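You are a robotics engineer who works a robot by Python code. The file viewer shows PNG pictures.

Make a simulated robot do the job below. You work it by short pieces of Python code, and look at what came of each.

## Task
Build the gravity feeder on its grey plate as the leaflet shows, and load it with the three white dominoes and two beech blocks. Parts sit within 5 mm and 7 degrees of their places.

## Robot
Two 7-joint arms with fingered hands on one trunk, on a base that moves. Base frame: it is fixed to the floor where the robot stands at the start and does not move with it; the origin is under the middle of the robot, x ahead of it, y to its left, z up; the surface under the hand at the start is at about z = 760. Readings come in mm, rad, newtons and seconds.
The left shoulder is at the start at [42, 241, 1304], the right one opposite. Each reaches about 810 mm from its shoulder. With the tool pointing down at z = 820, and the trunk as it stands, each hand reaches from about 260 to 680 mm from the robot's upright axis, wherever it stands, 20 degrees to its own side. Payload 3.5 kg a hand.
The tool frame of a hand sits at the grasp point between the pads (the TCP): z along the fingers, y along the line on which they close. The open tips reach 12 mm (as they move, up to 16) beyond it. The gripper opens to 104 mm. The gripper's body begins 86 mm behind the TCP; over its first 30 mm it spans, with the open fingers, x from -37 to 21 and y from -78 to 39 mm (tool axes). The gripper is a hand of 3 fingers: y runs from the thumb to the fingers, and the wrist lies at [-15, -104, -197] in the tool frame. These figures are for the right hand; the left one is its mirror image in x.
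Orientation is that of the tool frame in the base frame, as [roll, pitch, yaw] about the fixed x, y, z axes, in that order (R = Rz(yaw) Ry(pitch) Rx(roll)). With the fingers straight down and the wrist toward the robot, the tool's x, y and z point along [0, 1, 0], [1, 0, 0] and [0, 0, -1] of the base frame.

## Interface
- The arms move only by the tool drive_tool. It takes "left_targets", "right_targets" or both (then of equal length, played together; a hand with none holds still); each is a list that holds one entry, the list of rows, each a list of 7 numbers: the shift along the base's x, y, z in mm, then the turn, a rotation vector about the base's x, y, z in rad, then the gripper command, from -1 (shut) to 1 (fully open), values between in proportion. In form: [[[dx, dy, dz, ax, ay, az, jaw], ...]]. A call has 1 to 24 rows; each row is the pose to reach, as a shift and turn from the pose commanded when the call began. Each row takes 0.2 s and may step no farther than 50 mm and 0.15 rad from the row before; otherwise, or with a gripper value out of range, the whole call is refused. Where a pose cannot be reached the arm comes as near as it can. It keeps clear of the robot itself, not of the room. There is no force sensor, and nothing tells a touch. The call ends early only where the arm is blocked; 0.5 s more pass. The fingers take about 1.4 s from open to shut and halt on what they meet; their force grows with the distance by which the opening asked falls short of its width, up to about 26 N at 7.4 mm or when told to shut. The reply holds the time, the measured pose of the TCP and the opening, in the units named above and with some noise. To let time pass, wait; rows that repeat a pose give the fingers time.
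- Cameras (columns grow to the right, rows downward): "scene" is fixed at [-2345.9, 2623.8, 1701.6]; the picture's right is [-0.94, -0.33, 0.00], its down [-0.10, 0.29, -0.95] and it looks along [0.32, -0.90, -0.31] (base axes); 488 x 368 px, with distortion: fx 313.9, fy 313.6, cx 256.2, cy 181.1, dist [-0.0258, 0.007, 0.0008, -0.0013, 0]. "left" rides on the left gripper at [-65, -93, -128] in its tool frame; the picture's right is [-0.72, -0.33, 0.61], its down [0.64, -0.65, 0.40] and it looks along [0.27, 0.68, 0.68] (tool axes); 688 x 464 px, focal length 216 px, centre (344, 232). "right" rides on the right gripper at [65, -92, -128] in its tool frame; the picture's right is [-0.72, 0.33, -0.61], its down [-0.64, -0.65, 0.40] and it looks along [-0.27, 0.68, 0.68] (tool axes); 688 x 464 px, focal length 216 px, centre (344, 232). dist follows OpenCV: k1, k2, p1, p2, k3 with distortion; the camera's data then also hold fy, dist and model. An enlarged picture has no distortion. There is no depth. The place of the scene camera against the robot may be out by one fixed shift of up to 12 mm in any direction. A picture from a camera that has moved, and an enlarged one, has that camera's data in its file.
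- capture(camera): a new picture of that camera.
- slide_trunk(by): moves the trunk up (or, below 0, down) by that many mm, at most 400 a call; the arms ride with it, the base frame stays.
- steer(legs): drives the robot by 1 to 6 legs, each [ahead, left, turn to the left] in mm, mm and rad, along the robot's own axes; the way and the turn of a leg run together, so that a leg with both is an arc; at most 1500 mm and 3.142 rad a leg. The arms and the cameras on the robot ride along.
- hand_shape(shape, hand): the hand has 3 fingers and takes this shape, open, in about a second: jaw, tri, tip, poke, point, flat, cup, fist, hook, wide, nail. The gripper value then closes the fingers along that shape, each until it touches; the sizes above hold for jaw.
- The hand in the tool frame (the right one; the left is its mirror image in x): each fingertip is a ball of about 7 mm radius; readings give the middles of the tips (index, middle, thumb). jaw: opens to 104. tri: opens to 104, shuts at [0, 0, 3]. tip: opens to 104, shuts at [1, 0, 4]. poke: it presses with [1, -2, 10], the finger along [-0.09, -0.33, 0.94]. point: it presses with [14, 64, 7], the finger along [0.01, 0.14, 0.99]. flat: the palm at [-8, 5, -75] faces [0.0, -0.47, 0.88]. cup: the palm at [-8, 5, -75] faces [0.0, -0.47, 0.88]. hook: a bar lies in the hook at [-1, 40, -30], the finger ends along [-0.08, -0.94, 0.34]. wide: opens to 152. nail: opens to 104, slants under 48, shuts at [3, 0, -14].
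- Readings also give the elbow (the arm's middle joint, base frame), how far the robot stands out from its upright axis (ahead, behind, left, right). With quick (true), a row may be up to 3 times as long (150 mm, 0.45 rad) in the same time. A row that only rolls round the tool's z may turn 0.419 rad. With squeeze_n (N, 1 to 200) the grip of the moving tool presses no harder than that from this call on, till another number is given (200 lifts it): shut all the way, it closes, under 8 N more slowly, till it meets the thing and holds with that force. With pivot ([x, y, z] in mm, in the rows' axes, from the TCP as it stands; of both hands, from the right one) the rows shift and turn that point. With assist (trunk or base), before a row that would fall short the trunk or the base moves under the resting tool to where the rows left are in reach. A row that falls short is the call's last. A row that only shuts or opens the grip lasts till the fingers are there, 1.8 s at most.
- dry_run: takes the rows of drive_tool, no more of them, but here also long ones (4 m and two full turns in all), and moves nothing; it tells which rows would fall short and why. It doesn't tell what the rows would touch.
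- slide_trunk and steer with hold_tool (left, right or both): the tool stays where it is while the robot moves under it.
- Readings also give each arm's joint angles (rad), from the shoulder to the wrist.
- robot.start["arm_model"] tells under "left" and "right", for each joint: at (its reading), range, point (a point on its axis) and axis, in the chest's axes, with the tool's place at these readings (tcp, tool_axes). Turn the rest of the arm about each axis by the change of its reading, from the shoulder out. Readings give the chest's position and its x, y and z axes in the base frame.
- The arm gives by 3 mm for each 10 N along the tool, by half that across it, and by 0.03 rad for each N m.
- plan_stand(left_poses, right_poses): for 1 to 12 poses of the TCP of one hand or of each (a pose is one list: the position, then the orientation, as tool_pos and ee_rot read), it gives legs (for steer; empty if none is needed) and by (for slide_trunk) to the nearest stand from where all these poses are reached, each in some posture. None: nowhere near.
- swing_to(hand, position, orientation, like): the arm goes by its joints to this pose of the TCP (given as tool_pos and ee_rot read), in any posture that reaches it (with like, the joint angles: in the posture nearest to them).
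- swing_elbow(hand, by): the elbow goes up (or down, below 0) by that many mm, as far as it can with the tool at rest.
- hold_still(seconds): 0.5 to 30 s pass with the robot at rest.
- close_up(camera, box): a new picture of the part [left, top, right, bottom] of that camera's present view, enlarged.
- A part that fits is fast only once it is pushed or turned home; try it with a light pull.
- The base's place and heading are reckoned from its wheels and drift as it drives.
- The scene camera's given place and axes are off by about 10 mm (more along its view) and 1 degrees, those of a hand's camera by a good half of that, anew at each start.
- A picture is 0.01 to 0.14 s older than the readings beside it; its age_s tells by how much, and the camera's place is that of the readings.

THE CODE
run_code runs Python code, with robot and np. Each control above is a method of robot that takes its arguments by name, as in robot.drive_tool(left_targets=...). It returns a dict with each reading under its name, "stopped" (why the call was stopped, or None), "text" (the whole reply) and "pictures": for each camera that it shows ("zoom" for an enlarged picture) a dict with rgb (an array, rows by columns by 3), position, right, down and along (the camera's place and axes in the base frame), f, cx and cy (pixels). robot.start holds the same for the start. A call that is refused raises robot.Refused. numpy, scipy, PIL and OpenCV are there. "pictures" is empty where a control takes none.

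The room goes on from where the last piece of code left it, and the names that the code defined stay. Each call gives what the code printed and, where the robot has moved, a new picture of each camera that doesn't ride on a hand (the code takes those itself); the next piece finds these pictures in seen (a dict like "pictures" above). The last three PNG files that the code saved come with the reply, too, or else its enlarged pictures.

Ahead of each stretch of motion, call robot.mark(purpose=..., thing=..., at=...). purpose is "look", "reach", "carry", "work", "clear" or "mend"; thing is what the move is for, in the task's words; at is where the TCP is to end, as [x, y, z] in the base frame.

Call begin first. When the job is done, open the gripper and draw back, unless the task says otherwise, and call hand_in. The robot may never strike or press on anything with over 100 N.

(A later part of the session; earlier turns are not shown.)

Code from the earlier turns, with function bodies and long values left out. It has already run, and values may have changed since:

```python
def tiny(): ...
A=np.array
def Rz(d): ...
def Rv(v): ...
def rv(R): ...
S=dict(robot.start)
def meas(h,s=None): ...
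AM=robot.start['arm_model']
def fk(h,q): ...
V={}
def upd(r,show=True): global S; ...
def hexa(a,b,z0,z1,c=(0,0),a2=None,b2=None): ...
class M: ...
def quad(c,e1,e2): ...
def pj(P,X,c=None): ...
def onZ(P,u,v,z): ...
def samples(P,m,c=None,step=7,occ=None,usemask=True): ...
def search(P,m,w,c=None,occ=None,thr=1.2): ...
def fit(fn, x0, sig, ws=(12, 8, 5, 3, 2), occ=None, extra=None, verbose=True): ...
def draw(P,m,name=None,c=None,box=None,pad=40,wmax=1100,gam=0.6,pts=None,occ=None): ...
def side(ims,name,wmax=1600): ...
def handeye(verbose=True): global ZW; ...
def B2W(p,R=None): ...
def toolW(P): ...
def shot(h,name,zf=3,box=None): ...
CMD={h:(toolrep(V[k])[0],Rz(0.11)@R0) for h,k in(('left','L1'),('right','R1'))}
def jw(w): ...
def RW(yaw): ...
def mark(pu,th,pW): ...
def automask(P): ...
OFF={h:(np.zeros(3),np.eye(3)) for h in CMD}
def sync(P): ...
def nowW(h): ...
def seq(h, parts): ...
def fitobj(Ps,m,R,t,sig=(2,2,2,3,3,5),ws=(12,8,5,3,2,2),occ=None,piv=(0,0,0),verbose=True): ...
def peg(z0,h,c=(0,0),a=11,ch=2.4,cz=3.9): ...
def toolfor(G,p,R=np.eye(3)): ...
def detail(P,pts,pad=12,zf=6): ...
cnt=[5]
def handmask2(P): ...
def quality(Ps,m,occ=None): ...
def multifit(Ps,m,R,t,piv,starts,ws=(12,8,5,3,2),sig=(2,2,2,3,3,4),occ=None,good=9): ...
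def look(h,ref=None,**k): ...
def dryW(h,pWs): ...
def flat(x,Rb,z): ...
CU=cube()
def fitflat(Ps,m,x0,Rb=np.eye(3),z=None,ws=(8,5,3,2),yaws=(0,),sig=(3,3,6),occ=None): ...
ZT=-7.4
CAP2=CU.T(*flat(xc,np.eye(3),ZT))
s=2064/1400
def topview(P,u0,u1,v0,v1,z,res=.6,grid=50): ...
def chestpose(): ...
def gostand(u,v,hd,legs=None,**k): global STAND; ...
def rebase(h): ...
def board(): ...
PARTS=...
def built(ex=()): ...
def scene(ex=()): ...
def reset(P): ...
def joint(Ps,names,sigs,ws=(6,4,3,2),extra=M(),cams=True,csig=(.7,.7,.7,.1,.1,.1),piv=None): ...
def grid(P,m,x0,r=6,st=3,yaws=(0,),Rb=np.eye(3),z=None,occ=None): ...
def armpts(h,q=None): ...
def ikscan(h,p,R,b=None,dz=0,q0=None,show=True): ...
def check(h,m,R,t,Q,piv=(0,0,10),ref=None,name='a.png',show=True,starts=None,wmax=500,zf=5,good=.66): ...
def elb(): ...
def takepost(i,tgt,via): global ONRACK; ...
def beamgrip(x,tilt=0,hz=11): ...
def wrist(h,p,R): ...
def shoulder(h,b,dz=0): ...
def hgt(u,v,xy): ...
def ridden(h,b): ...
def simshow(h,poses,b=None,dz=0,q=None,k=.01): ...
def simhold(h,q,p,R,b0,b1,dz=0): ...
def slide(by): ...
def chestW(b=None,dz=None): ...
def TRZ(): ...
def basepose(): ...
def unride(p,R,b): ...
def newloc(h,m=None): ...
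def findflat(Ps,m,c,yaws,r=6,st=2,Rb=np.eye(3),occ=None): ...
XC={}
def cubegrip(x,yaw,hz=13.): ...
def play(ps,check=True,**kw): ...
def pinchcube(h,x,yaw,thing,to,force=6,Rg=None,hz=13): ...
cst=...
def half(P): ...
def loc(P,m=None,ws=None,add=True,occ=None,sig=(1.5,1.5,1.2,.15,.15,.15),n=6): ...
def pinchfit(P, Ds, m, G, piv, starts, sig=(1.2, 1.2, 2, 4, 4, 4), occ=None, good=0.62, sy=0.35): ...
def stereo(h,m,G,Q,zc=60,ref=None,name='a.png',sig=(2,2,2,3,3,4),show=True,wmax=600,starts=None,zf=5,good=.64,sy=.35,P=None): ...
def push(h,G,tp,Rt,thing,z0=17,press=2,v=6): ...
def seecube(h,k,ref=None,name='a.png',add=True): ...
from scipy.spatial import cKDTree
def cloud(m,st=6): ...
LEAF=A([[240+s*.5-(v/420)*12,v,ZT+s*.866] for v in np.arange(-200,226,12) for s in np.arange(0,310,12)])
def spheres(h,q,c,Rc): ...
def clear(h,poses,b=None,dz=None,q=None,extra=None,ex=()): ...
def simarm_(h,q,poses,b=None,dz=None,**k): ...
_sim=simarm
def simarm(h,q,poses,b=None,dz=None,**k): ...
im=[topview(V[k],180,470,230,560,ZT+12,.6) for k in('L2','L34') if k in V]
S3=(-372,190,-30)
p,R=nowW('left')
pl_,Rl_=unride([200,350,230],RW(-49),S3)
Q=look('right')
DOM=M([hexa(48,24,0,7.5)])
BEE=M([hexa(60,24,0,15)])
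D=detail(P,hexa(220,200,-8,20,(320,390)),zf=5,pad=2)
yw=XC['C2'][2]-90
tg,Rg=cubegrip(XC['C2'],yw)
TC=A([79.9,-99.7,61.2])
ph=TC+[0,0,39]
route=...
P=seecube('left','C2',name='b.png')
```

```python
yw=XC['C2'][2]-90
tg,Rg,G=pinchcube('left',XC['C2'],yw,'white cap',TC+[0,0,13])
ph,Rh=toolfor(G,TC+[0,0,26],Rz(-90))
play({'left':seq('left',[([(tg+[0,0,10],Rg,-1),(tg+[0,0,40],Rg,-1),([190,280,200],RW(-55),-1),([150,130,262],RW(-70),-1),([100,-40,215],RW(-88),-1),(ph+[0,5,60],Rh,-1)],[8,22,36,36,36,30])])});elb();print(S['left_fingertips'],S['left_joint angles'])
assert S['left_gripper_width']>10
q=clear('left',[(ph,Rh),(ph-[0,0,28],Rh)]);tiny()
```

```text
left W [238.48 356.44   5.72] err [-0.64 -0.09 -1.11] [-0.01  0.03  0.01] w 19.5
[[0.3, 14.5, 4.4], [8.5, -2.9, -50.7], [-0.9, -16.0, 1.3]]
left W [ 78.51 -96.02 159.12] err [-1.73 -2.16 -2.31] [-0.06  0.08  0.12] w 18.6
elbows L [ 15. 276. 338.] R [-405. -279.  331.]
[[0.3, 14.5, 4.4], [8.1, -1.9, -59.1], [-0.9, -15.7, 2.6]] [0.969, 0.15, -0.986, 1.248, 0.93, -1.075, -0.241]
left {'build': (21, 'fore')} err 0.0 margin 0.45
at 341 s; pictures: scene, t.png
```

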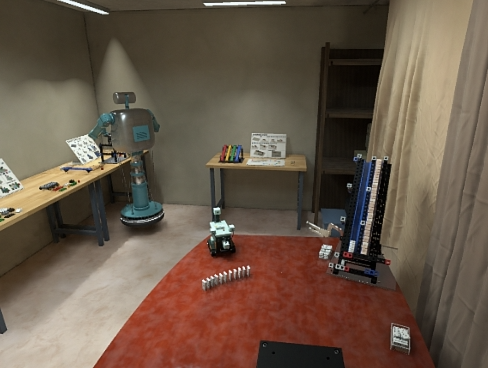

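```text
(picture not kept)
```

```python
import inspect
print(TC,ph,G)
print(nowW('left'),nowW('right'))
```

```text
[ 79.9 -99.7  61.2] [ 79.9 -99.7 100.2] (array([[-0.,  1.,  0.],
       [ 1., -0.,  0.],
       [ 0.,  0., -1.]]), array([ 0.,  0., 13.]))
(array([ 79.9, -94.7, 160.2]), array([[ 1.,  0.,  0.],
       [-0., -1., -0.],
       [-0., -0., -1.]])) (array([ -81.53, -129.9 ,  202.12]), array([[-0.72,  0.7 , -0.  ],
       [ 0.7 ,  0.72, -0.  ],
       [-0.  , -0.  , -1.  ]]))
at 341 s; pictures: none, as the robot has not moved
```

```python
ps=[(ph+[0,0,z],Rh) for z in (55,40,20,0,-15,-28)]
clear('left',ps);print(clear.best)
print(S['left_gripper_width'],S['left_fingertips'],S['left_joint angles'])
P=robot.capture(camera='left')['pictures']['left']
from PIL import Image
Image.fromarray(P['rgb']).resize((1376,928)).save('a.png')
```

```text
left {'build': (21, 'fore')} err 0.0 margin 0.45
{'build': (21, 'fore'), 'leaflet': (188, 'thumb'), 'wall': (405, 'knuckle'), 'back': (329, 'fore'), 'bench': (113, 'thumb')}
18.6 [[0.3, 14.5, 4.4], [8.1, -1.9, -59.1], [-0.9, -15.7, 2.6]] [0.969, 0.15, -0.986, 1.248, 0.93, -1.075, -0.241]
at 341 s; pictures: a.png
```

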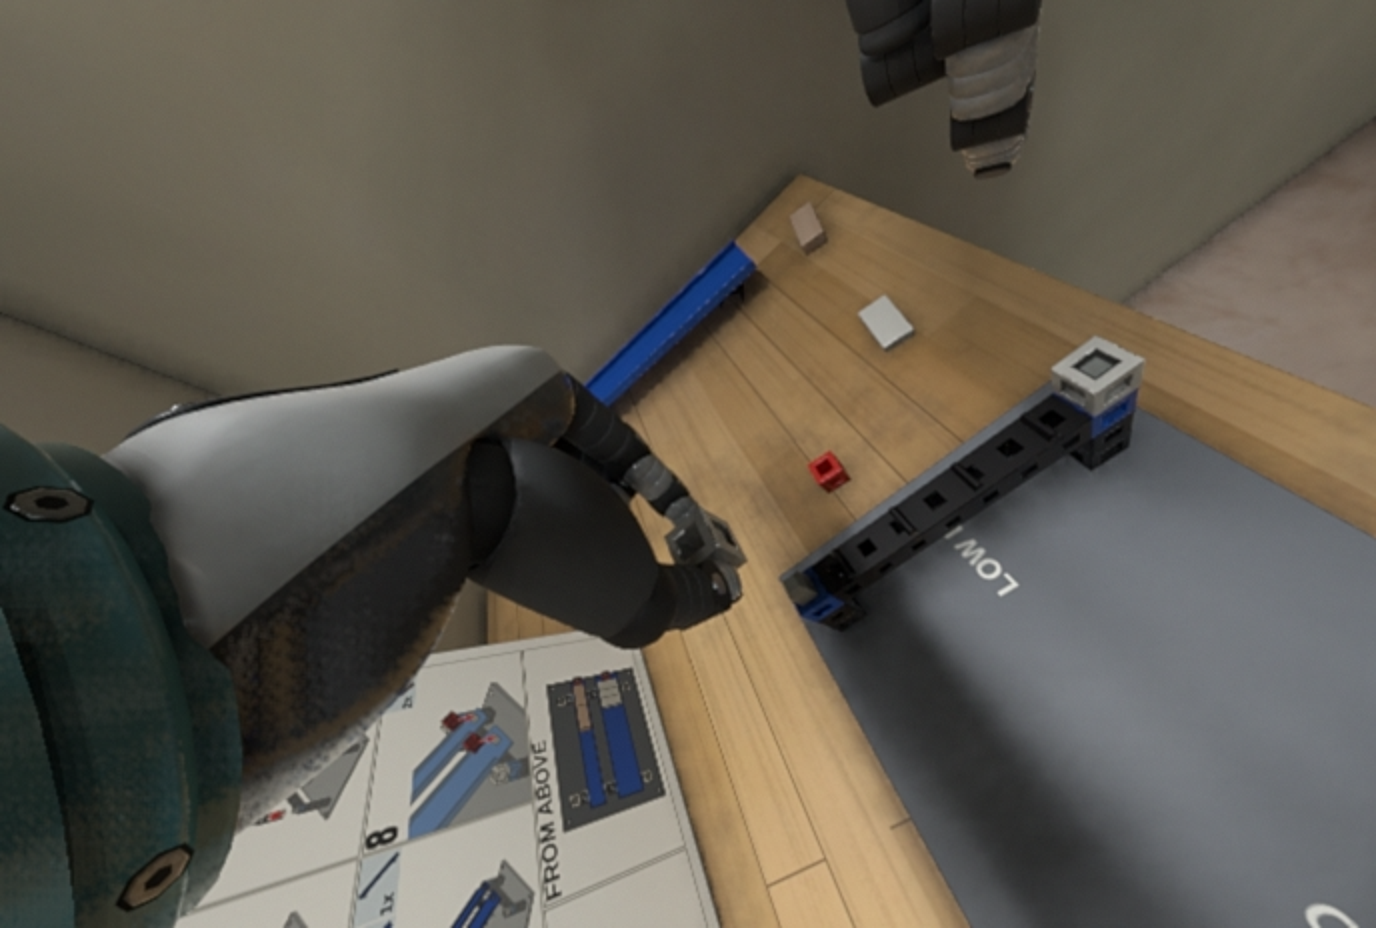

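```python
for z in (55,0,-28):
    clear('left',[(ph+[0,0,zz],Rh) for zz in np.linspace(58,z,4)])
P=robot.capture(camera='right')['pictures']['right']
Image.fromarray(P['rgb']).resize((1376,928)).save('a.png')
P=robot.capture(camera='scene')['pictures']['scene']
Image.fromarray(P['rgb']).resize((976,736)).save('b.png')
c,Rc=chestW(None,None)
for nm,X,r in spheres('left',S['left_joint angles'],c,Rc): print(nm,X.round(0),r)
```

```text
left {} err 0.0 margin 0.53
left {'build': (40, 'fore')} err 0.0 margin 0.49
left {'build': (21, 'fore')} err 0.0 margin 0.45
upper [-209.  379.  514.] 58
upper [-165.  359.  479.] 58
upper [-120.  338.  443.] 58
upper [-75. 318. 408.] 58
upper [-30. 297. 373.] 58
upper [ 14. 276. 338.] 58
fore [ 28. 232. 341.] 48
fore [ 41. 187. 344.] 48
fore [ 55. 143. 347.] 48
fore [ 68.  98. 350.] 48
fore [ 81.  54. 353.] 48
fore [ 95.   9. 356.] 48
wrist [ 95. -26. 319.] 42
wrist [ 92. -51. 284.] 36
palm [ 89. -81. 259.] 28
palm [  87. -121.  240.] 24
knuckle [  86. -138.  222.] 18
thumb [ 81. -51. 229.] 22
thumb [ 81. -46. 209.] 17
cam [ 12.   4. 295.] 24
cam [ 50. -11. 309.] 12
at 341 s; pictures: a.png, b.png
```

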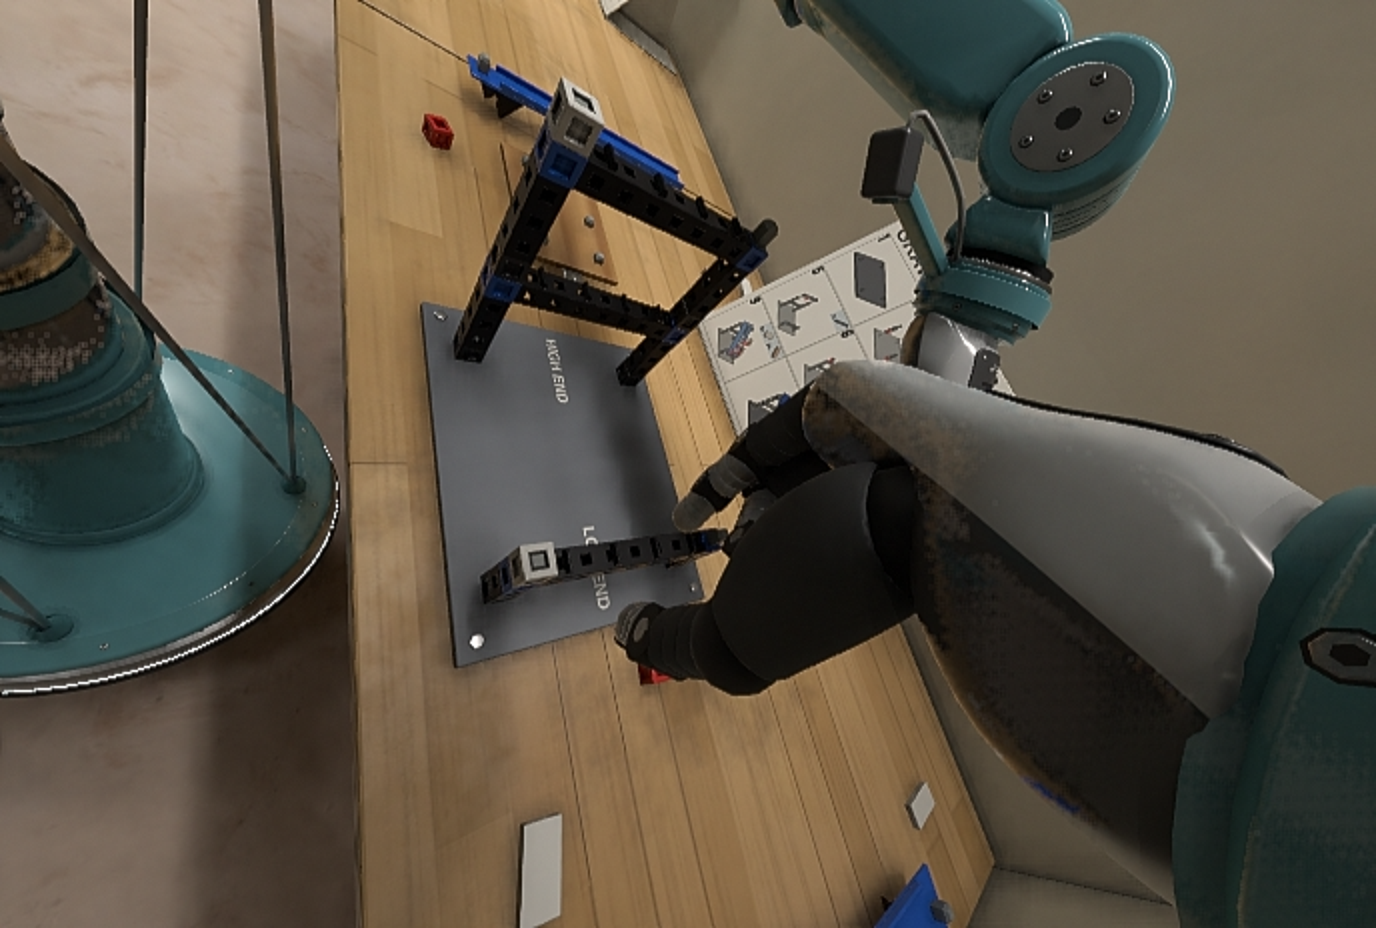

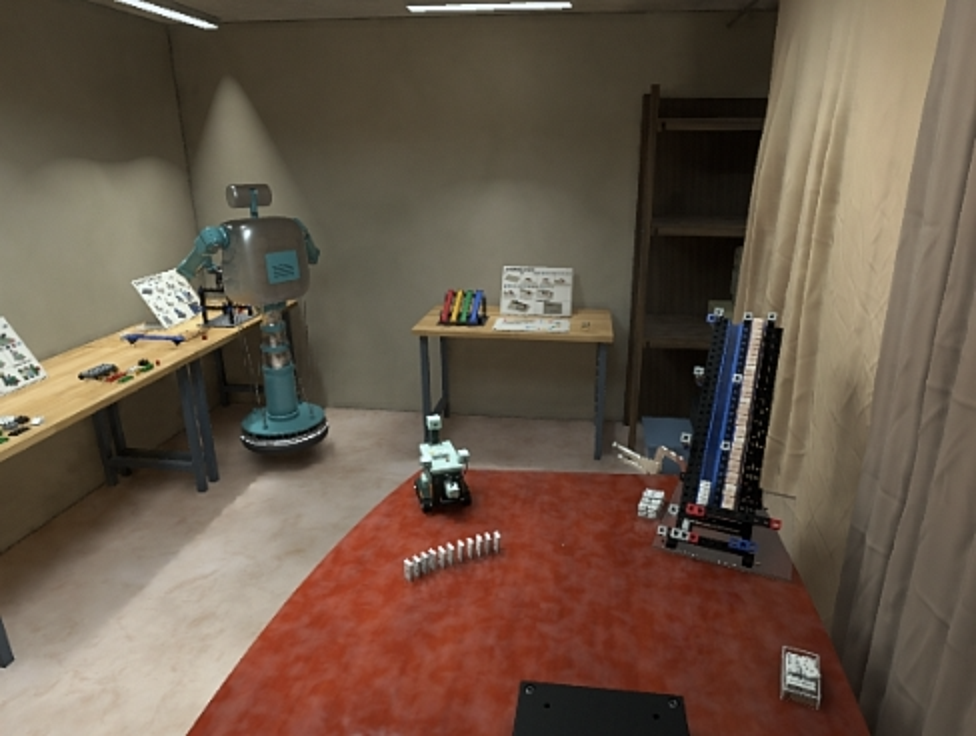

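```python
mark('carry','white cap',ph)
r=upd(robot.swing_elbow(hand='left',by=70));print(r['stopped'] if r else None);elb();rebase('left')
print(nowW('left'),S['left_gripper_width'])
clear('left',[(ph+[0,0,zz],Rh) for zz in np.linspace(58,-28,5)])
play({'left':seq('left',[([(ph+[0,0,25],Rh,-1),(ph,Rh,-1)],[16,8])])})
P,G,Ds=stereo('left',CU,G,None,zc=10,starts=cst,sig=(1.2,1.2,2,4,4,4),zf=6,good=.58)
elb()
```

```text
None
elbows L [ 58. 282. 407.] R [-410. -279.  335.]
(array([ 81.78, -96.99, 160.13]), array([[ 1.  ,  0.01,  0.  ],
       [ 0.01, -1.  , -0.01],
       [ 0.  ,  0.01, -1.  ]])) 18.6
left {'build': (33, 'fore')} err 0.0 margin 0.52
left W [ 79.42 -95.61 101.62] err [-1.39  3.87  1.42] [ 0.17 -0.08 -0.11] w 18.6
loc q [0.76, 0.76, 0.76, 0.76] d [0.8  0.24 0.04 0.08 0.05 0.15] tool [ 79.94 -95.44 101.77] [  0.32   0.06 -90.01]
quality [0.56, 0.56, 0.52, 0.25, 0.46, 0.36, 0.56, 0.56, 0.41, 0.56, 0.56, 0.56, 0.51]
PART at [ 79.02 -94.75  89.7 ] tilt [ 0.66 -0.67] yaw -89.3
tips in part frame [[15.1, 1.2, 7.8], [-1.7, 9.7, 71.1], [-15.1, 0.3, 9.4]]
OFF [ 0.92 -4.16 -1.57] [-0.27  0.1   0.01]
elbows L [ 39. 270. 383.] R [-408. -280.  335.]
at 344 s; pictures: scene, a.png
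```

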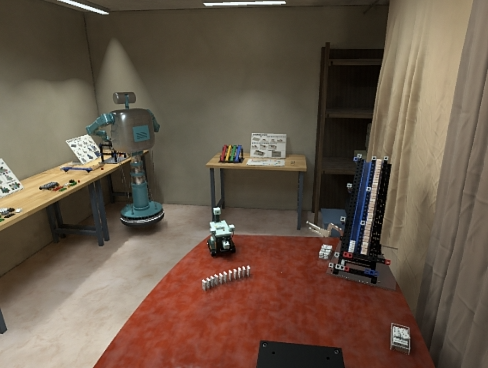

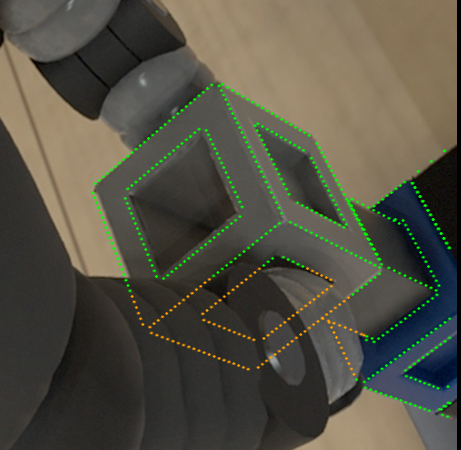

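```python
pt,Rt=toolfor(G,TC,Rz(-90))
mark('carry','white cap',pt+[0,0,24])
play({'left':seq('left',[([(pt+[0,0,24],Rt,-1)],3)])})
P,G,Ds=stereo('left',CU,G,None,zc=10,starts=cst,sig=(1.,1.,1.5,3,3,3),zf=6,good=.56)
```

```text
left W [  78.88 -101.03   95.22] err [-2.78  2.94 -0.48] [ 0.47 -0.29  0.02] w 18.6
loc q [0.74, 0.74, 0.74, 0.74] d [ 1.58 -0.01  0.82  0.1   0.09  0.05] tool [  80.55 -100.63   95.91] [ -0.6    0.12 -90.54]
quality [0.55, 0.55, 0.42, 0.54, 0.34, 0.39, 0.55, 0.55, 0.45, 0.55, 0.41, 0.54, 0.55]
PART at [  79.55 -100.05   83.8 ] tilt [ 0.13 -0.14] yaw -89.7
tips in part frame [[15.1, 1.1, 7.8], [-1.7, 9.8, 71.1], [-15.1, 0.3, 9.4]]
OFF [ 1.24 -3.71 -0.21] [-0.4   0.13 -0.11]
at 345 s; pictures: scene, a.png
```

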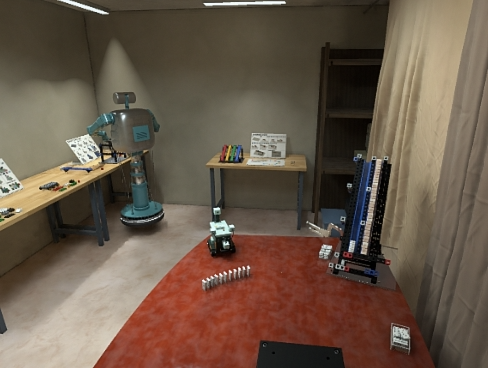

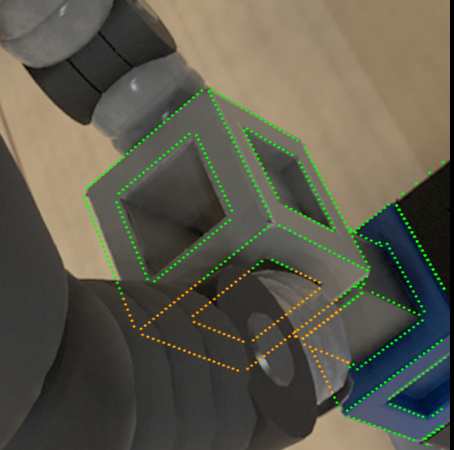

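```python
push('left',G,TC,Rz(-90),'white cap',z0=18,press=2)
P,G2,Ds=stereo('left',CU,G,None,zc=10,starts=cst,sig=(1.2,1.2,2,4,4,4),zf=6,good=.56);elb()
Qr=robot.capture(camera='right')['pictures']['right'];Image.fromarray(Qr['rgb']).resize((1376,928)).save('b.png')
```

```text
left W [ 79.26 -98.96  72.72] err [-3.16  4.59  1.62] [ 0.41  0.09 -0.3 ] w 18.6
loc q [0.69, 0.69, 0.69, 0.69] d [ 0.66  0.03 -0.27 -0.05  0.1   0.15] tool [  80.2  -100.31   73.05] [ -1.04   0.31 -90.98]
quality [0.52, 0.46, 0.38, 0.38, 0.22, 0.37, 0.43, 0.47, 0.36, 0.47, 0.36, 0.31, 0.47]
PART at [ 79.5  -99.68  61.82] tilt [ 0.15 -0.86] yaw -90.0
tips in part frame [[15.1, 0.8, 7.0], [-1.8, 10.8, 70.0], [-15.1, 0.2, 8.5]]
OFF [ 1.94 -3.5  -1.95] [-0.3  -0.12  0.08]
elbows L [ 24. 257. 368.] R [-408. -280.  335.]
at 347 s; pictures: scene, a.png, b.png
```

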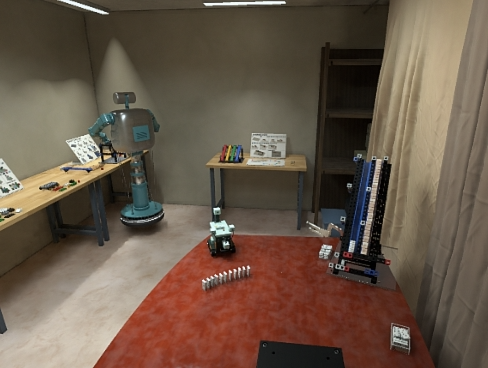

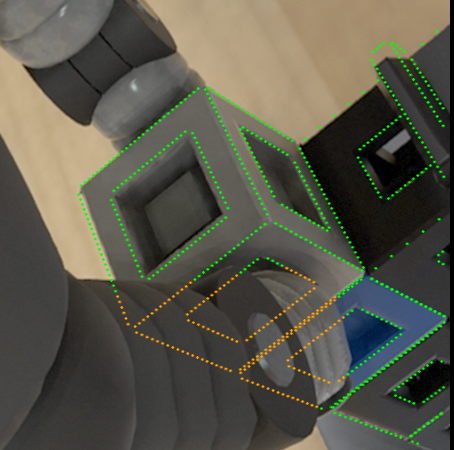

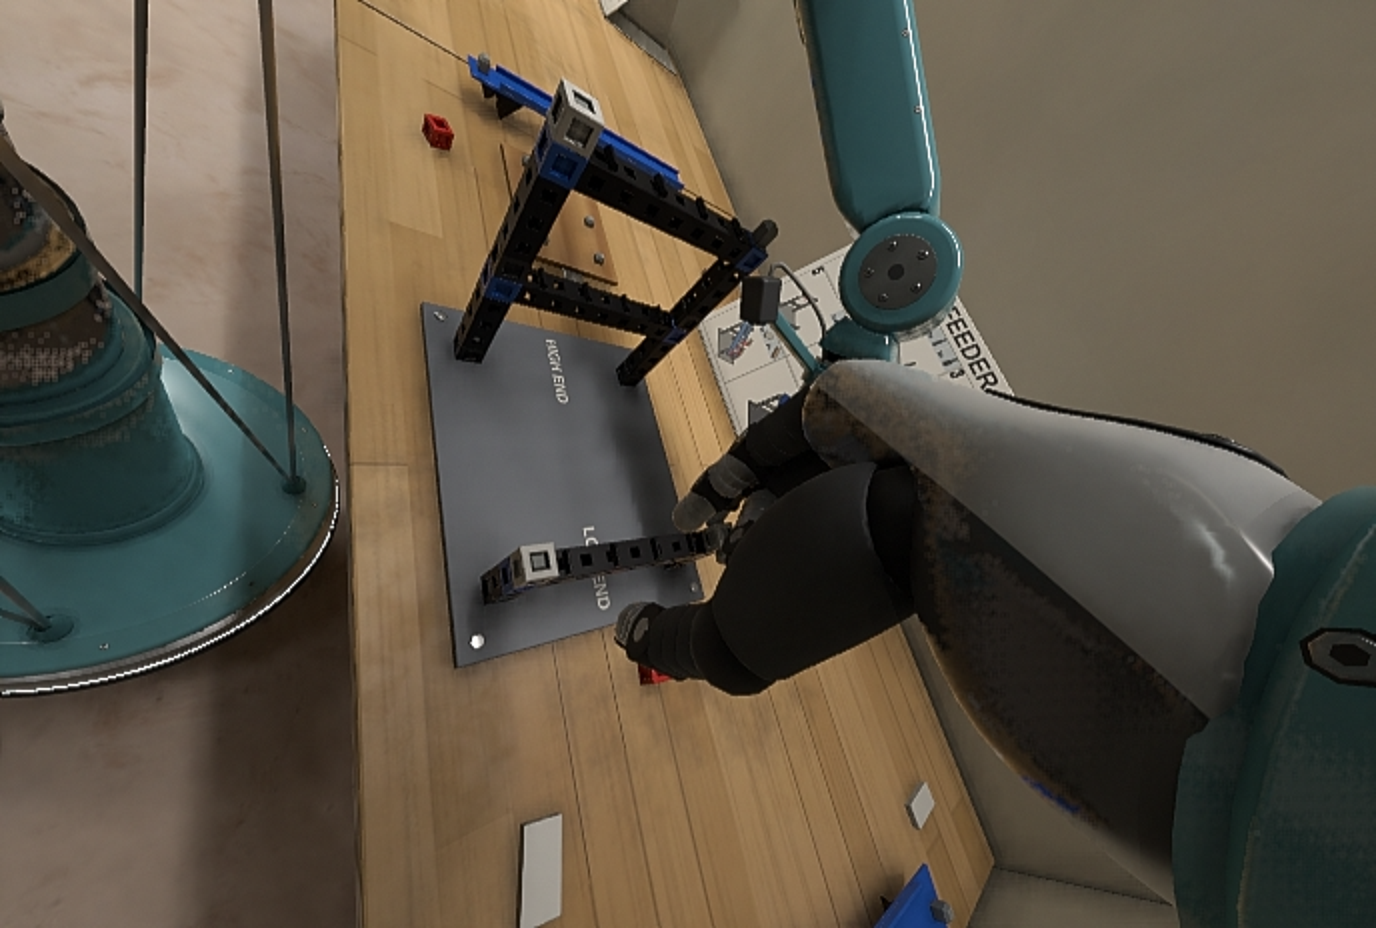

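```python
print({k:np.round(v,1).tolist() for k,v in XC.items()});print(PARTS['C4'],PARTS['C1'])
print(LEAF.min(0),LEAF.max(0))
```

```text
{'C4': [-71.4, -193.9, 42.5], 'R2': [34.0, -187.6, -6.4], 'C1': [-76.7, 193.7, 39.1], 'R1': [-80.6, 372.1, 20.7], 'C2': [238.3, 356.0, 39.2], 'C3': [341.0, 435.0, 7.8]}
(<M object at 0x7f83b92806b0>, array([[1., 0., 0.],
       [0., 1., 0.],
       [0., 0., 1.]]), array([ -80.4, -100. ,   61.3])) (<M object at 0x7f83b92806b0>, array([[1., 0., 0.],
       [0., 1., 0.],
       [0., 0., 1.]]), array([-80.2, 100.4, 201.4]))
[ 233.71 -200.     -7.4 ] [395.71 220.   252.4 ]
at 347 s; pictures: none, as the robot has not moved
```

```python
PARTS['C2']=(CU,np.eye(3),A([79.7,-99.7,61.3]))
pt,Rt=toolfor(G2,TC,Rz(-90));Rt=RW(-90)
tg,Rg=cubegrip(XC['C3'],XC['C3'][2])
wps=[(pt+[0,0,35],Rt,jw(36)),(A([85,-60,215]),Rt,jw(36)),(A([110,40,290]),RW(-75),jw(36)),(A([160,200,290]),RW(-45),jw(36)),(A([280,390,190]),RW(-5),jw(36)),(tg+[0,0,45],Rg,jw(36))]
def dens(wps,n=4,start=None):
    p0,R0_=start or nowW('left');o=[]
    for w in wps:
        for a in np.linspace(0,1,n+1)[1:]: o.append((p0+(w[0]-p0)*a,Rv(rv(w[1]@R0_.T)*a)@R0_))
        p0,R0_=w[0],w[1]
    return o
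clear('left',dens(wps)[3:]+[(tg,Rg)]);print(clear.best)
print(dryW('left',[(w[0],w[1]) for w in wps]+[(tg,Rg)]))
```

```text
left {} err 0.0 margin 0.35
{'build': (49, 'fore'), 'leaflet': (123, 'cam'), 'wall': (405, 'knuckle'), 'back': (72, 'knuckle'), 'bench': (46, 'thumb')}
every row is in reach
at 347 s; pictures: scene
```

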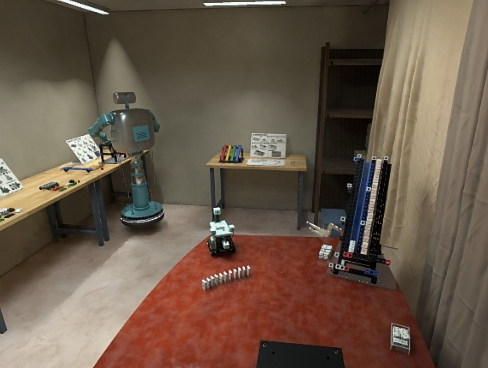

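```python
mark('clear','white cap',wps[0][0])
p_,R_=B2W(CMD['left'][0]-OFF['left'][0],OFF['left'][1].T@CMD['left'][1])
play({'left':seq('left',[('jaw',jw(36)),([wps[0]],14)])})
mark('reach','white cap',tg)
play({'left':seq('left',[(wps[1:],[40,40,45,45,35])])})
P=seecube('left','C3');print(XC['C3'])
Image.fromarray(P['rgb']).resize((1376,928)).save('b.png')
```

```text
left W [  81.52 -100.72  105.02] err [-1.11  3.26 -0.44] [-0.1  -0.33 -0.13] w 37.0
left W [340.97 432.75  48.22] err [-1.46  1.3  -0.43] [ 0.1   0.01 -0.44] w 37.5
Traceback (most recent call last):
  File "code119", line 9, in seecube
    P=look(h,ref,add=add);D=detail(P,CU.T(*flat(XC[k],np.eye(3),ZT)).h.reshape(-1,3),zf=4,pad=18);handmask2(D)
  File "code43", line 12, in look
    cnt[0]+=1;P=shot(h,h[0].upper()+str(cnt[0]));loc(P,ref,**k);sync(P);return P
                                                 ~~~^^^^^^^^^^^
  File "code117", line 14, in loc
    x,sd=fit(lambda x:[(H,m,cs(H,x))],x0,A(sig)*3,ws=(7,4,2.5,2) if ws is None else [max(2,w/2) for w in ws],occ=occ,verbose=False,extra=lambda x:x/A(sig))
         ~~~^^^^^^^^^^^^^^^^^^^^^^^^^^^^^^^^^^^^^^^^^^^^^^^^^^^^^^^^^^^^^^^^^^^^^^^^^^^^^^^^^^^^^^^^^^^^^^^^^^^^^^^^^^^^^^^^^^^^^^^^^^^^^^^^^^^^^^^^^^^^^^^
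  File "code11", line 80, in fit
    r0=np.concatenate(rr(x)); W=np.concatenate([o['w'] for o in obs if o is not None])/np.sqrt(1+(r0/fs)**2)/2.0
ValueError: need at least one array to concatenate
at 354 s; pictures: scene, 2456_zoom.png, 2457_zoom.png, 2458_zoom.png
```

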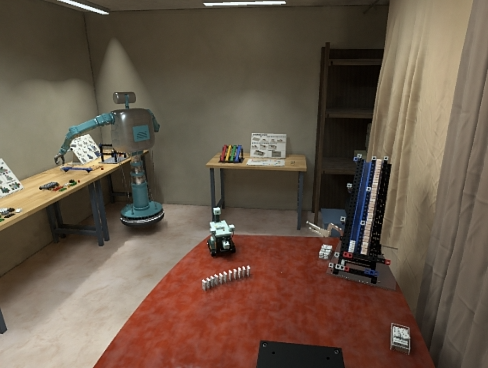

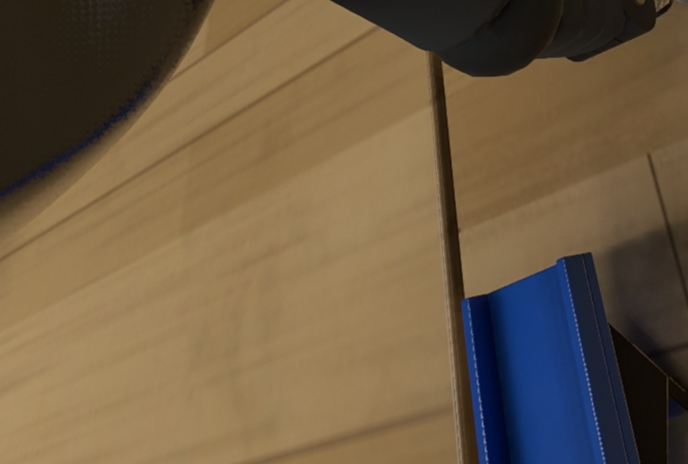

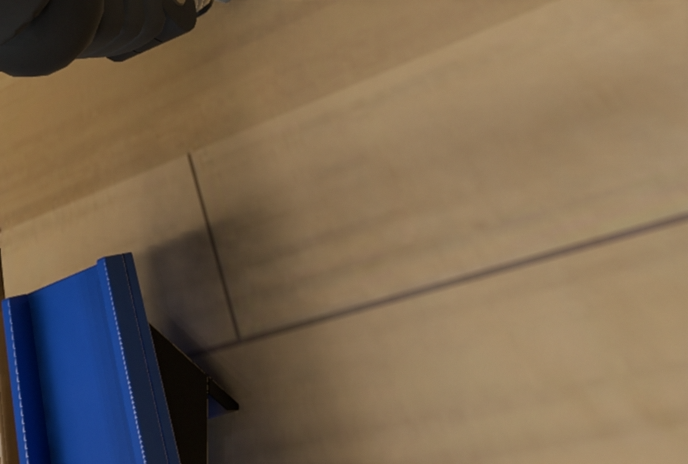

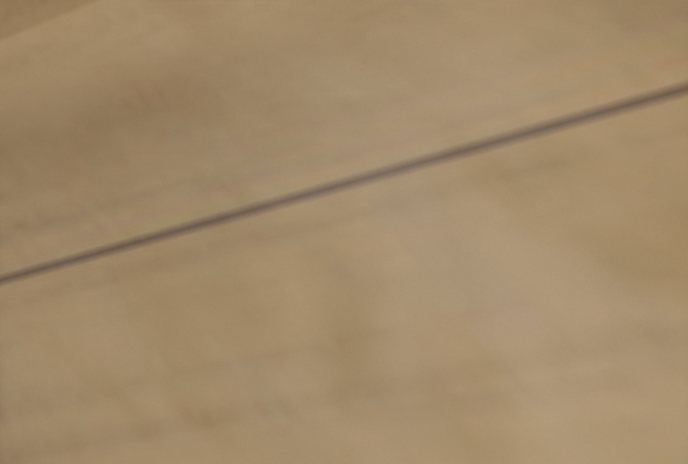

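```python
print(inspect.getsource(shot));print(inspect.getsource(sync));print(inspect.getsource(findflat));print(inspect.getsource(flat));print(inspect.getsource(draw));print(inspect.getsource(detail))
k='C3';P=V['L'+str(cnt[0])];reset(P);print(toolW(P),nowW('left'));sync(P)
D=detail(P,CU.T(*flat(XC[k],np.eye(3),ZT)).h.reshape(-1,3),zf=4,pad=18);handmask2(D)
XC[k]=findflat([D],CU,XC[k],XC[k][2]+A([-3,0,3]),r=5,st=.75);draw(D,CU.T(*flat(XC[k],np.eye(3),ZT)),'a.png',wmax=450);print(XC[k])
Image.fromarray(P['rgb']).resize((1376,928)).save('b.png');PC3=P
```

```text
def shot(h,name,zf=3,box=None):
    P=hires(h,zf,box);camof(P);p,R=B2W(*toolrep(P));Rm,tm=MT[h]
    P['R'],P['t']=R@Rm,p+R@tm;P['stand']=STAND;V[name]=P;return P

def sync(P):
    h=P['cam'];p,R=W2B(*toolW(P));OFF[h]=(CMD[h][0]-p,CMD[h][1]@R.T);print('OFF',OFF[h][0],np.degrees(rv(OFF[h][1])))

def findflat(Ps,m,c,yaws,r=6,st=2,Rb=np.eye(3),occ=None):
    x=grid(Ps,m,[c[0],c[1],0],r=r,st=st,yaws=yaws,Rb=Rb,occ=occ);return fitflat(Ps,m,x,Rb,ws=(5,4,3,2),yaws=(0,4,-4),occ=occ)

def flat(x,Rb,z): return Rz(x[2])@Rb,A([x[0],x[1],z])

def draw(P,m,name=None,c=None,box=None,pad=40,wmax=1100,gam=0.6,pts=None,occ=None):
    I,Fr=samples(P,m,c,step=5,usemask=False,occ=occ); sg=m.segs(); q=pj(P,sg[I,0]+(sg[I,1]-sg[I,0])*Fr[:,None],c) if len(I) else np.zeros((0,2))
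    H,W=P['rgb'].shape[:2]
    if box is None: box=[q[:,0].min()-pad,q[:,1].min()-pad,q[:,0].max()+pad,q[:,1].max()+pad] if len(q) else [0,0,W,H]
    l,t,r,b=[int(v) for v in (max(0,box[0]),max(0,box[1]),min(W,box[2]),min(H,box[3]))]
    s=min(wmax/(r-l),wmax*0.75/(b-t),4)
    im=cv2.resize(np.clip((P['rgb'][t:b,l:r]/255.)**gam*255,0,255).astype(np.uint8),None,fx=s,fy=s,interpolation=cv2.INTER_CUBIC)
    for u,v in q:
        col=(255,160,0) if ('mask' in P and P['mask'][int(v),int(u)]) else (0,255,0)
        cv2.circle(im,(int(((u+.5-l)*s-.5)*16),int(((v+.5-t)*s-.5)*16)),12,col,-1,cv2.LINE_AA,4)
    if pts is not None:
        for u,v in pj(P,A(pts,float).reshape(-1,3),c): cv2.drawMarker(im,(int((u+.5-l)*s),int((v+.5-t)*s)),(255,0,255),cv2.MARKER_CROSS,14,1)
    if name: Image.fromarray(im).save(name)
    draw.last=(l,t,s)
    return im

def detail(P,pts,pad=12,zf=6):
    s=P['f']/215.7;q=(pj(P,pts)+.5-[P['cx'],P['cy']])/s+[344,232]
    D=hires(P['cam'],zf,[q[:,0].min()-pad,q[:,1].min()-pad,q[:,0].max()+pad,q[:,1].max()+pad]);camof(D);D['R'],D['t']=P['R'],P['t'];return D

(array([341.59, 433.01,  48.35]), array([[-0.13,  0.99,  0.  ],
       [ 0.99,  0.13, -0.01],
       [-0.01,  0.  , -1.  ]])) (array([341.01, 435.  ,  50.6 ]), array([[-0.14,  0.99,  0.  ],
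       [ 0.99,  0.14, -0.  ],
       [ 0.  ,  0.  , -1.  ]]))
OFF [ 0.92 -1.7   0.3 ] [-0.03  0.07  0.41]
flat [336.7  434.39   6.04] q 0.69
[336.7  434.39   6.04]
at 354 s; pictures: a.png, b.png
```

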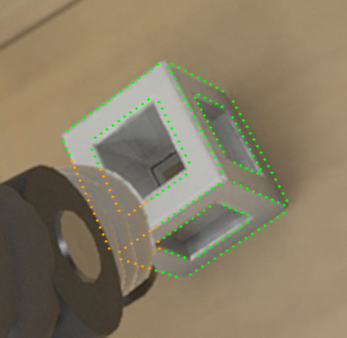

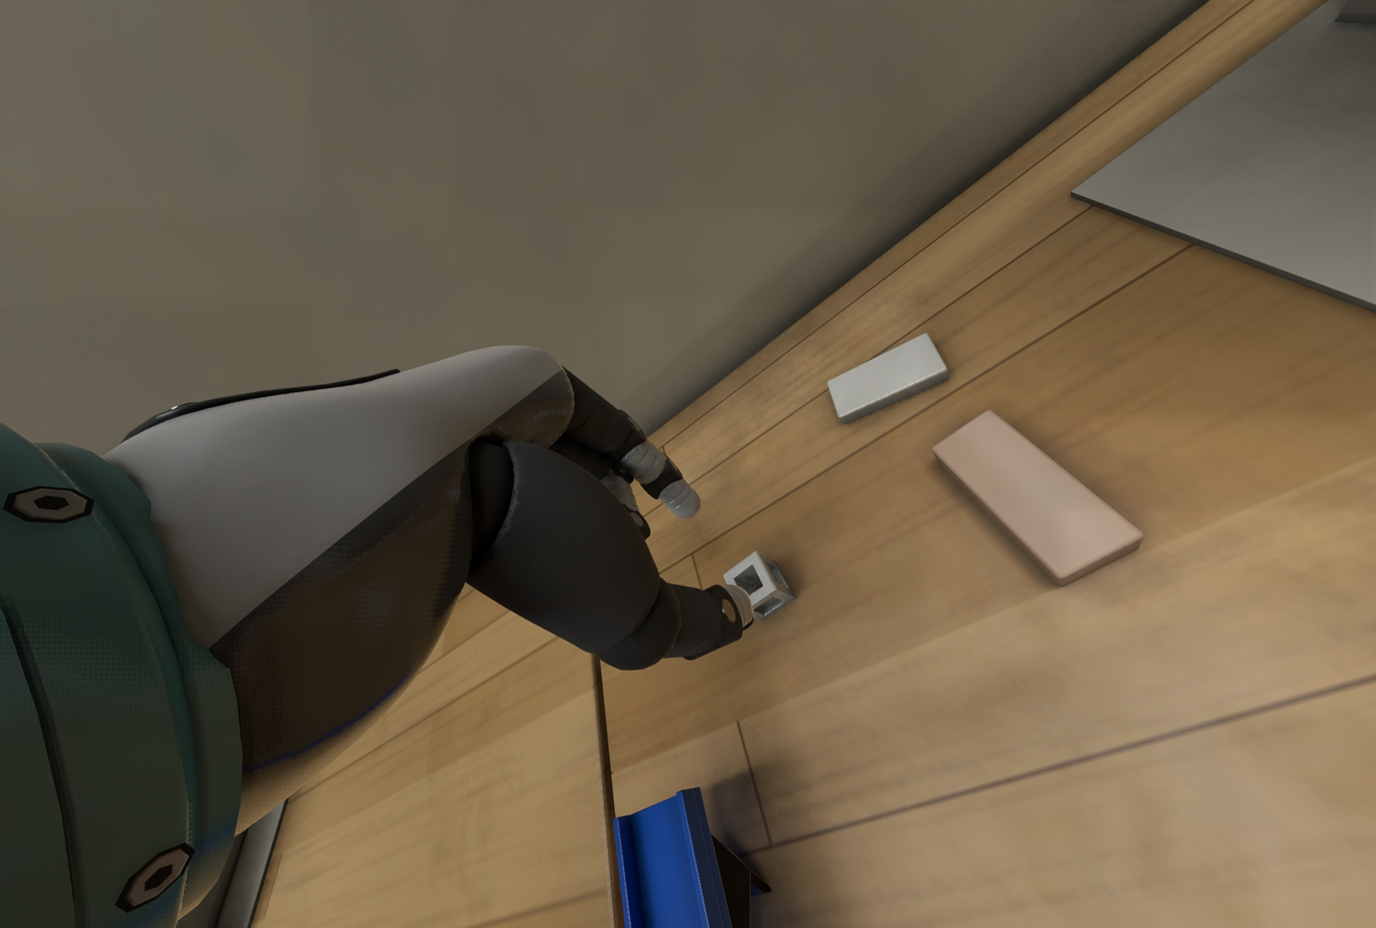

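```python
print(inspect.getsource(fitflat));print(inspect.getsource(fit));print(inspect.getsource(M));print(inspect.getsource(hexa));print(DOM.h.reshape(-1,3).min(0),DOM.h.reshape(-1,3).max(0),BEE.h.reshape(-1,3).min(0),BEE.h.reshape(-1,3).max(0))
print(P['rgb'].shape)
s=P['rgb'].shape[1]/1376
for nm,pts,z in (('dom',[(828,383),(927,334),(948,371),(841,417)],7.5),('bee',[(933,451),(990,411),(1143,534),(1059,579)],15),('bee',[(933,451),(990,411),(1143,534),(1059,579)],7.5)):
    X=A([onZ(P,A(p)*s,ZT+z) for p in pts]).reshape(-1,3);print(nm,X.round(1).tolist(),np.linalg.norm(X-np.roll(X,1,0),axis=1))
```

```text
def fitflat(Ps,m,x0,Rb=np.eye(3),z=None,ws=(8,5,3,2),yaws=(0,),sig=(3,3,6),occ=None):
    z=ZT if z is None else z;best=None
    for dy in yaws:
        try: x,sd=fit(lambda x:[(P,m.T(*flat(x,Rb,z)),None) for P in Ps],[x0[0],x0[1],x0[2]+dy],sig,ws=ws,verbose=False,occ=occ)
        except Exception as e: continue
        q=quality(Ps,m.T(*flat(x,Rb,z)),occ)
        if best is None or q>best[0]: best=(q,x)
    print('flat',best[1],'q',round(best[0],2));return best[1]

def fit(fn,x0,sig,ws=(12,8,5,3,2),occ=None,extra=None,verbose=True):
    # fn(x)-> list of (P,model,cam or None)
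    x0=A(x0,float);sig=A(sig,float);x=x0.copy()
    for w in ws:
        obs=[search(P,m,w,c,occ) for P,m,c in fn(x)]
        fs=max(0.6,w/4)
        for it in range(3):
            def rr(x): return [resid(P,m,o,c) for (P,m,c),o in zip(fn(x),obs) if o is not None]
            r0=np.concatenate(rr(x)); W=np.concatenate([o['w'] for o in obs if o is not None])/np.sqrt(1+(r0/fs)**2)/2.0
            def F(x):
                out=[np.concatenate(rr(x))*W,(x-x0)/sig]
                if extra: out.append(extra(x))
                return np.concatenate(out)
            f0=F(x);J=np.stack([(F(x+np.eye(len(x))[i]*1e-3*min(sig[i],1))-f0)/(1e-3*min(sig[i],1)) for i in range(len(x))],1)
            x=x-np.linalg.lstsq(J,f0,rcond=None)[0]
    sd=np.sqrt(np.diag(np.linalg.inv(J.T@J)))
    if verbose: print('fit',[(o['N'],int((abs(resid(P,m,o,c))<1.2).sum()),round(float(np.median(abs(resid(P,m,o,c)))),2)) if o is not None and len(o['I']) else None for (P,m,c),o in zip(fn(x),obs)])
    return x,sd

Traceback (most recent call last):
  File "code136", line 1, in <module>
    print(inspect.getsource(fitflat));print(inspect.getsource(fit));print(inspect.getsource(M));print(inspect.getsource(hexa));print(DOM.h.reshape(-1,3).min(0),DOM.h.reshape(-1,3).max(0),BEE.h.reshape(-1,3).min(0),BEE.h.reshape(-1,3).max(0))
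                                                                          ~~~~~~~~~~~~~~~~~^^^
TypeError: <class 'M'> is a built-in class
at 354 s; pictures: none, as the robot has not moved
```

```python
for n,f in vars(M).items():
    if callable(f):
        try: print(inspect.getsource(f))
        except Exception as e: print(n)
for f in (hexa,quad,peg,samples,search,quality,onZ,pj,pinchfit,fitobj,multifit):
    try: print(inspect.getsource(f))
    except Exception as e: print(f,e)
print(DOM.h.reshape(-1,3).min(0),DOM.h.reshape(-1,3).max(0),BEE.h.reshape(-1,3).min(0),BEE.h.reshape(-1,3).max(0))
print(P['rgb'].shape)
s=P['rgb'].shape[1]/1376
for nm,pts,z in (('dom',[(828,383),(927,334),(948,371),(841,417)],7.5),('bee',[(933,451),(990,411),(1143,534),(1059,579)],15),('bee',[(933,451),(990,411),(1143,534),(1059,579)],7.5)):
    X=A([onZ(P,A(p)*s,ZT+z) for p in pts]).reshape(-1,3);print(nm,X.round(1).tolist(),np.linalg.norm(X-np.roll(X,1,0),axis=1))
```

```text
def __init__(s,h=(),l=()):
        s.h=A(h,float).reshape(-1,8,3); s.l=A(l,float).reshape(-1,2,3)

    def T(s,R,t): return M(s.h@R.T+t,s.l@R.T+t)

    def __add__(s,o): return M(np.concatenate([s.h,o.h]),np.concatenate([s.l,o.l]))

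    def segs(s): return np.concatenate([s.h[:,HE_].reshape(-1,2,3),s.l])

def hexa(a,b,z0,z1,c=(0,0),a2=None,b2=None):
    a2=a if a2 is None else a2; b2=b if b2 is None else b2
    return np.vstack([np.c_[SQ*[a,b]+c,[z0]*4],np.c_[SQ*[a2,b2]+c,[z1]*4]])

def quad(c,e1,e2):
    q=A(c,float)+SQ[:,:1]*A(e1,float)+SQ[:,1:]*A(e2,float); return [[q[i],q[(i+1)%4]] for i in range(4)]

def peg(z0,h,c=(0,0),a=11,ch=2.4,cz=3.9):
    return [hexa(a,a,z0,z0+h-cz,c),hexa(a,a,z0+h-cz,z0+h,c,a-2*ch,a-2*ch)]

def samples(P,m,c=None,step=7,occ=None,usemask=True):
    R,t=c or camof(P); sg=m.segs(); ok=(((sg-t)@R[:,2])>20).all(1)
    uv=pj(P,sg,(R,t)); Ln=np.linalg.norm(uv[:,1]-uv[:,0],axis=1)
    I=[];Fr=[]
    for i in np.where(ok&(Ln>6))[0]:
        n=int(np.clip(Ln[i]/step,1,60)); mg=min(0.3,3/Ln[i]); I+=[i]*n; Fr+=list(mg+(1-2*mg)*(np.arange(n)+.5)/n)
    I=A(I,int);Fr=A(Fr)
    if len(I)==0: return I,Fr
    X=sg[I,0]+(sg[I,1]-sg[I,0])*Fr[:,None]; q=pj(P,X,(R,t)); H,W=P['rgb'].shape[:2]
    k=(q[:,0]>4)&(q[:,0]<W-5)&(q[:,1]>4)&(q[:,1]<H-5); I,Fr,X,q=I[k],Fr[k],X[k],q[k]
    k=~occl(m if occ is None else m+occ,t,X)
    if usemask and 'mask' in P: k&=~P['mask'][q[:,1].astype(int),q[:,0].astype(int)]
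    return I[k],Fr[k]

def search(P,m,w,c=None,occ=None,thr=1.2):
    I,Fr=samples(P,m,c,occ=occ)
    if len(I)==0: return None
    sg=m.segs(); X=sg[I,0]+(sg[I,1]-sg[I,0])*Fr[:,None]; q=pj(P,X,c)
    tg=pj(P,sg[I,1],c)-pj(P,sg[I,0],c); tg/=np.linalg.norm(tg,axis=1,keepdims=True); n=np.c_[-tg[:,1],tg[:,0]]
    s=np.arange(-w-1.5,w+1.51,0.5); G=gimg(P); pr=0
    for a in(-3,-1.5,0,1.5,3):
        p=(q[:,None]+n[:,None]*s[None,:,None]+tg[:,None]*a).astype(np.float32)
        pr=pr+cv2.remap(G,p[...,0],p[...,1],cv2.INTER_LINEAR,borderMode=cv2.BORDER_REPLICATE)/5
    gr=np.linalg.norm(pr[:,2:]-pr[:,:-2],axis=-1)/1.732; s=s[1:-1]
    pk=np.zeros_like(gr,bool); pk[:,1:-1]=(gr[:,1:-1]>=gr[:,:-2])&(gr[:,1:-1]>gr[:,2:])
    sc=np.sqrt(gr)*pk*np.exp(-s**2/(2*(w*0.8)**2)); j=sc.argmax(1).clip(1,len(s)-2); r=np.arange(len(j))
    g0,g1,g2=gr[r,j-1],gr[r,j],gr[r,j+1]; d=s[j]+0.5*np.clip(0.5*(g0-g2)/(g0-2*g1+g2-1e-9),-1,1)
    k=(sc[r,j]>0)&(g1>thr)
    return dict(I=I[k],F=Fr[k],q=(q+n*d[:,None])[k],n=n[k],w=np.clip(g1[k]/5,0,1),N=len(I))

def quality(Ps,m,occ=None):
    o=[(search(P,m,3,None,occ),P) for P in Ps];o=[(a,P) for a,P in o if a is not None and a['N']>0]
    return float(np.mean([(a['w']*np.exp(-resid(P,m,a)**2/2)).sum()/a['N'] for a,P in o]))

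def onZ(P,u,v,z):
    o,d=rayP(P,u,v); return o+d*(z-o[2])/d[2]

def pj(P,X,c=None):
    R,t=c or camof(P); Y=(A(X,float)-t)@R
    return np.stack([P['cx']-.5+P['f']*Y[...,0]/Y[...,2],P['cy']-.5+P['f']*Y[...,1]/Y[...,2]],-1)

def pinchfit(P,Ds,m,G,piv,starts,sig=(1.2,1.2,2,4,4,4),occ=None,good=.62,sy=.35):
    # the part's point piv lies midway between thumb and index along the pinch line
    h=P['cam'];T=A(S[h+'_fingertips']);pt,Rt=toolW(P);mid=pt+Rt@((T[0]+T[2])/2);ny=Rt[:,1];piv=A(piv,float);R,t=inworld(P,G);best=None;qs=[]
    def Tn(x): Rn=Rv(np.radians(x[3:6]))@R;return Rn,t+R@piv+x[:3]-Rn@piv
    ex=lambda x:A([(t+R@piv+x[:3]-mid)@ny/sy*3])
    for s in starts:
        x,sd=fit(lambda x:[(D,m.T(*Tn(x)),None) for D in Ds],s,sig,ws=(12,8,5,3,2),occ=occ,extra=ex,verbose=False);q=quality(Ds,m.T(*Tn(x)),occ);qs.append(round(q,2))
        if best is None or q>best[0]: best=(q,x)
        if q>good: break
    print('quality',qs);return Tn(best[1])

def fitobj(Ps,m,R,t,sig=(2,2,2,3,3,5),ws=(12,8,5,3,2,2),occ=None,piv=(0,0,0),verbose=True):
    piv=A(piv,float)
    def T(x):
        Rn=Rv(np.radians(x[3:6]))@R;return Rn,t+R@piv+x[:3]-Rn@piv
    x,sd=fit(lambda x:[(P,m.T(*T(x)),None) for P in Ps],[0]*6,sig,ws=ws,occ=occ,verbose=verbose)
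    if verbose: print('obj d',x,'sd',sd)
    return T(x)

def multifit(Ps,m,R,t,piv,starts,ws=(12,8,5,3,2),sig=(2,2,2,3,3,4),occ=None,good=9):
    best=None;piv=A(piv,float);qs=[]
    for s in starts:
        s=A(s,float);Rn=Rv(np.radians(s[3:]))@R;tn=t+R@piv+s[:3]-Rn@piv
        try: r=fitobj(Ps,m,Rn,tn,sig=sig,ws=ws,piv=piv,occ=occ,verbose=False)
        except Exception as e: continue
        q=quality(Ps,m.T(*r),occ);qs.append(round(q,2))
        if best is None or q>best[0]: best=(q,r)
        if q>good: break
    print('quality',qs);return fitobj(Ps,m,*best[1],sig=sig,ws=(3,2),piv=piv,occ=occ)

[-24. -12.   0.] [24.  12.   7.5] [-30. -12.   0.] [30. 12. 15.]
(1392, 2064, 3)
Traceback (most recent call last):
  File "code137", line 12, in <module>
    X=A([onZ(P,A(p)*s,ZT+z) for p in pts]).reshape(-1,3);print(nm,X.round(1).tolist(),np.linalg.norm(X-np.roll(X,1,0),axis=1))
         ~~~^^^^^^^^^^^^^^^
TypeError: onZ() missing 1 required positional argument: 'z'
at 354 s; pictures: none, as the robot has not moved
```

```python
for nm,pts,z in (('dom',[(828,383),(927,334),(948,371),(841,417)],7.5),('bee',[(933,451),(990,411),(1143,534),(1059,579)],15),('bee',[(933,451),(990,411),(1143,534),(1059,579)],7.5)):
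    X=A([onZ(P,p[0]*s,p[1]*s,ZT+z) for p in pts]).reshape(-1,3);print(nm,X.round(1).tolist(),np.linalg.norm(X-np.roll(X,1,0),axis=1),X.mean(0))
def box(a,b,c): return M([hexa(a,b,0,c)])
ims=[]
for x0 in ([398,339,90,48,24,7.5],[322,331,0,65,26,8]):
    f=lambda x:box(*x[3:]).T(*flat(x,np.eye(3),ZT))
    D=detail(P,f(x0).h.reshape(-1,3),zf=5,pad=14)
    ims.append(draw(D,f(x0),box=[0,0,9999,9999],wmax=700))
side(ims,'a.png')
```

```text
dom [[415.0, 361.0, 0.1], [404.9, 314.2, 0.1], [381.6, 319.1, 0.1], [392.4, 365.1, 0.1]] [22.91 47.82 23.85 47.25] [398.46 339.86   0.1 ]
bee [[348.8, 344.3, 7.6], [351.3, 320.7, 7.6], [294.1, 316.2, 7.6], [292.0, 340.2, 7.6]] [57.   23.69 57.35 24.  ] [321.57 330.35   7.6 ]
bee [[352.8, 343.6, 0.1], [355.3, 319.0, 0.1], [295.6, 314.3, 0.1], [293.4, 339.3, 0.1]] [59.52 24.74 59.89 25.07] [324.29 329.03   0.1 ]
at 354 s; pictures: a.png
```

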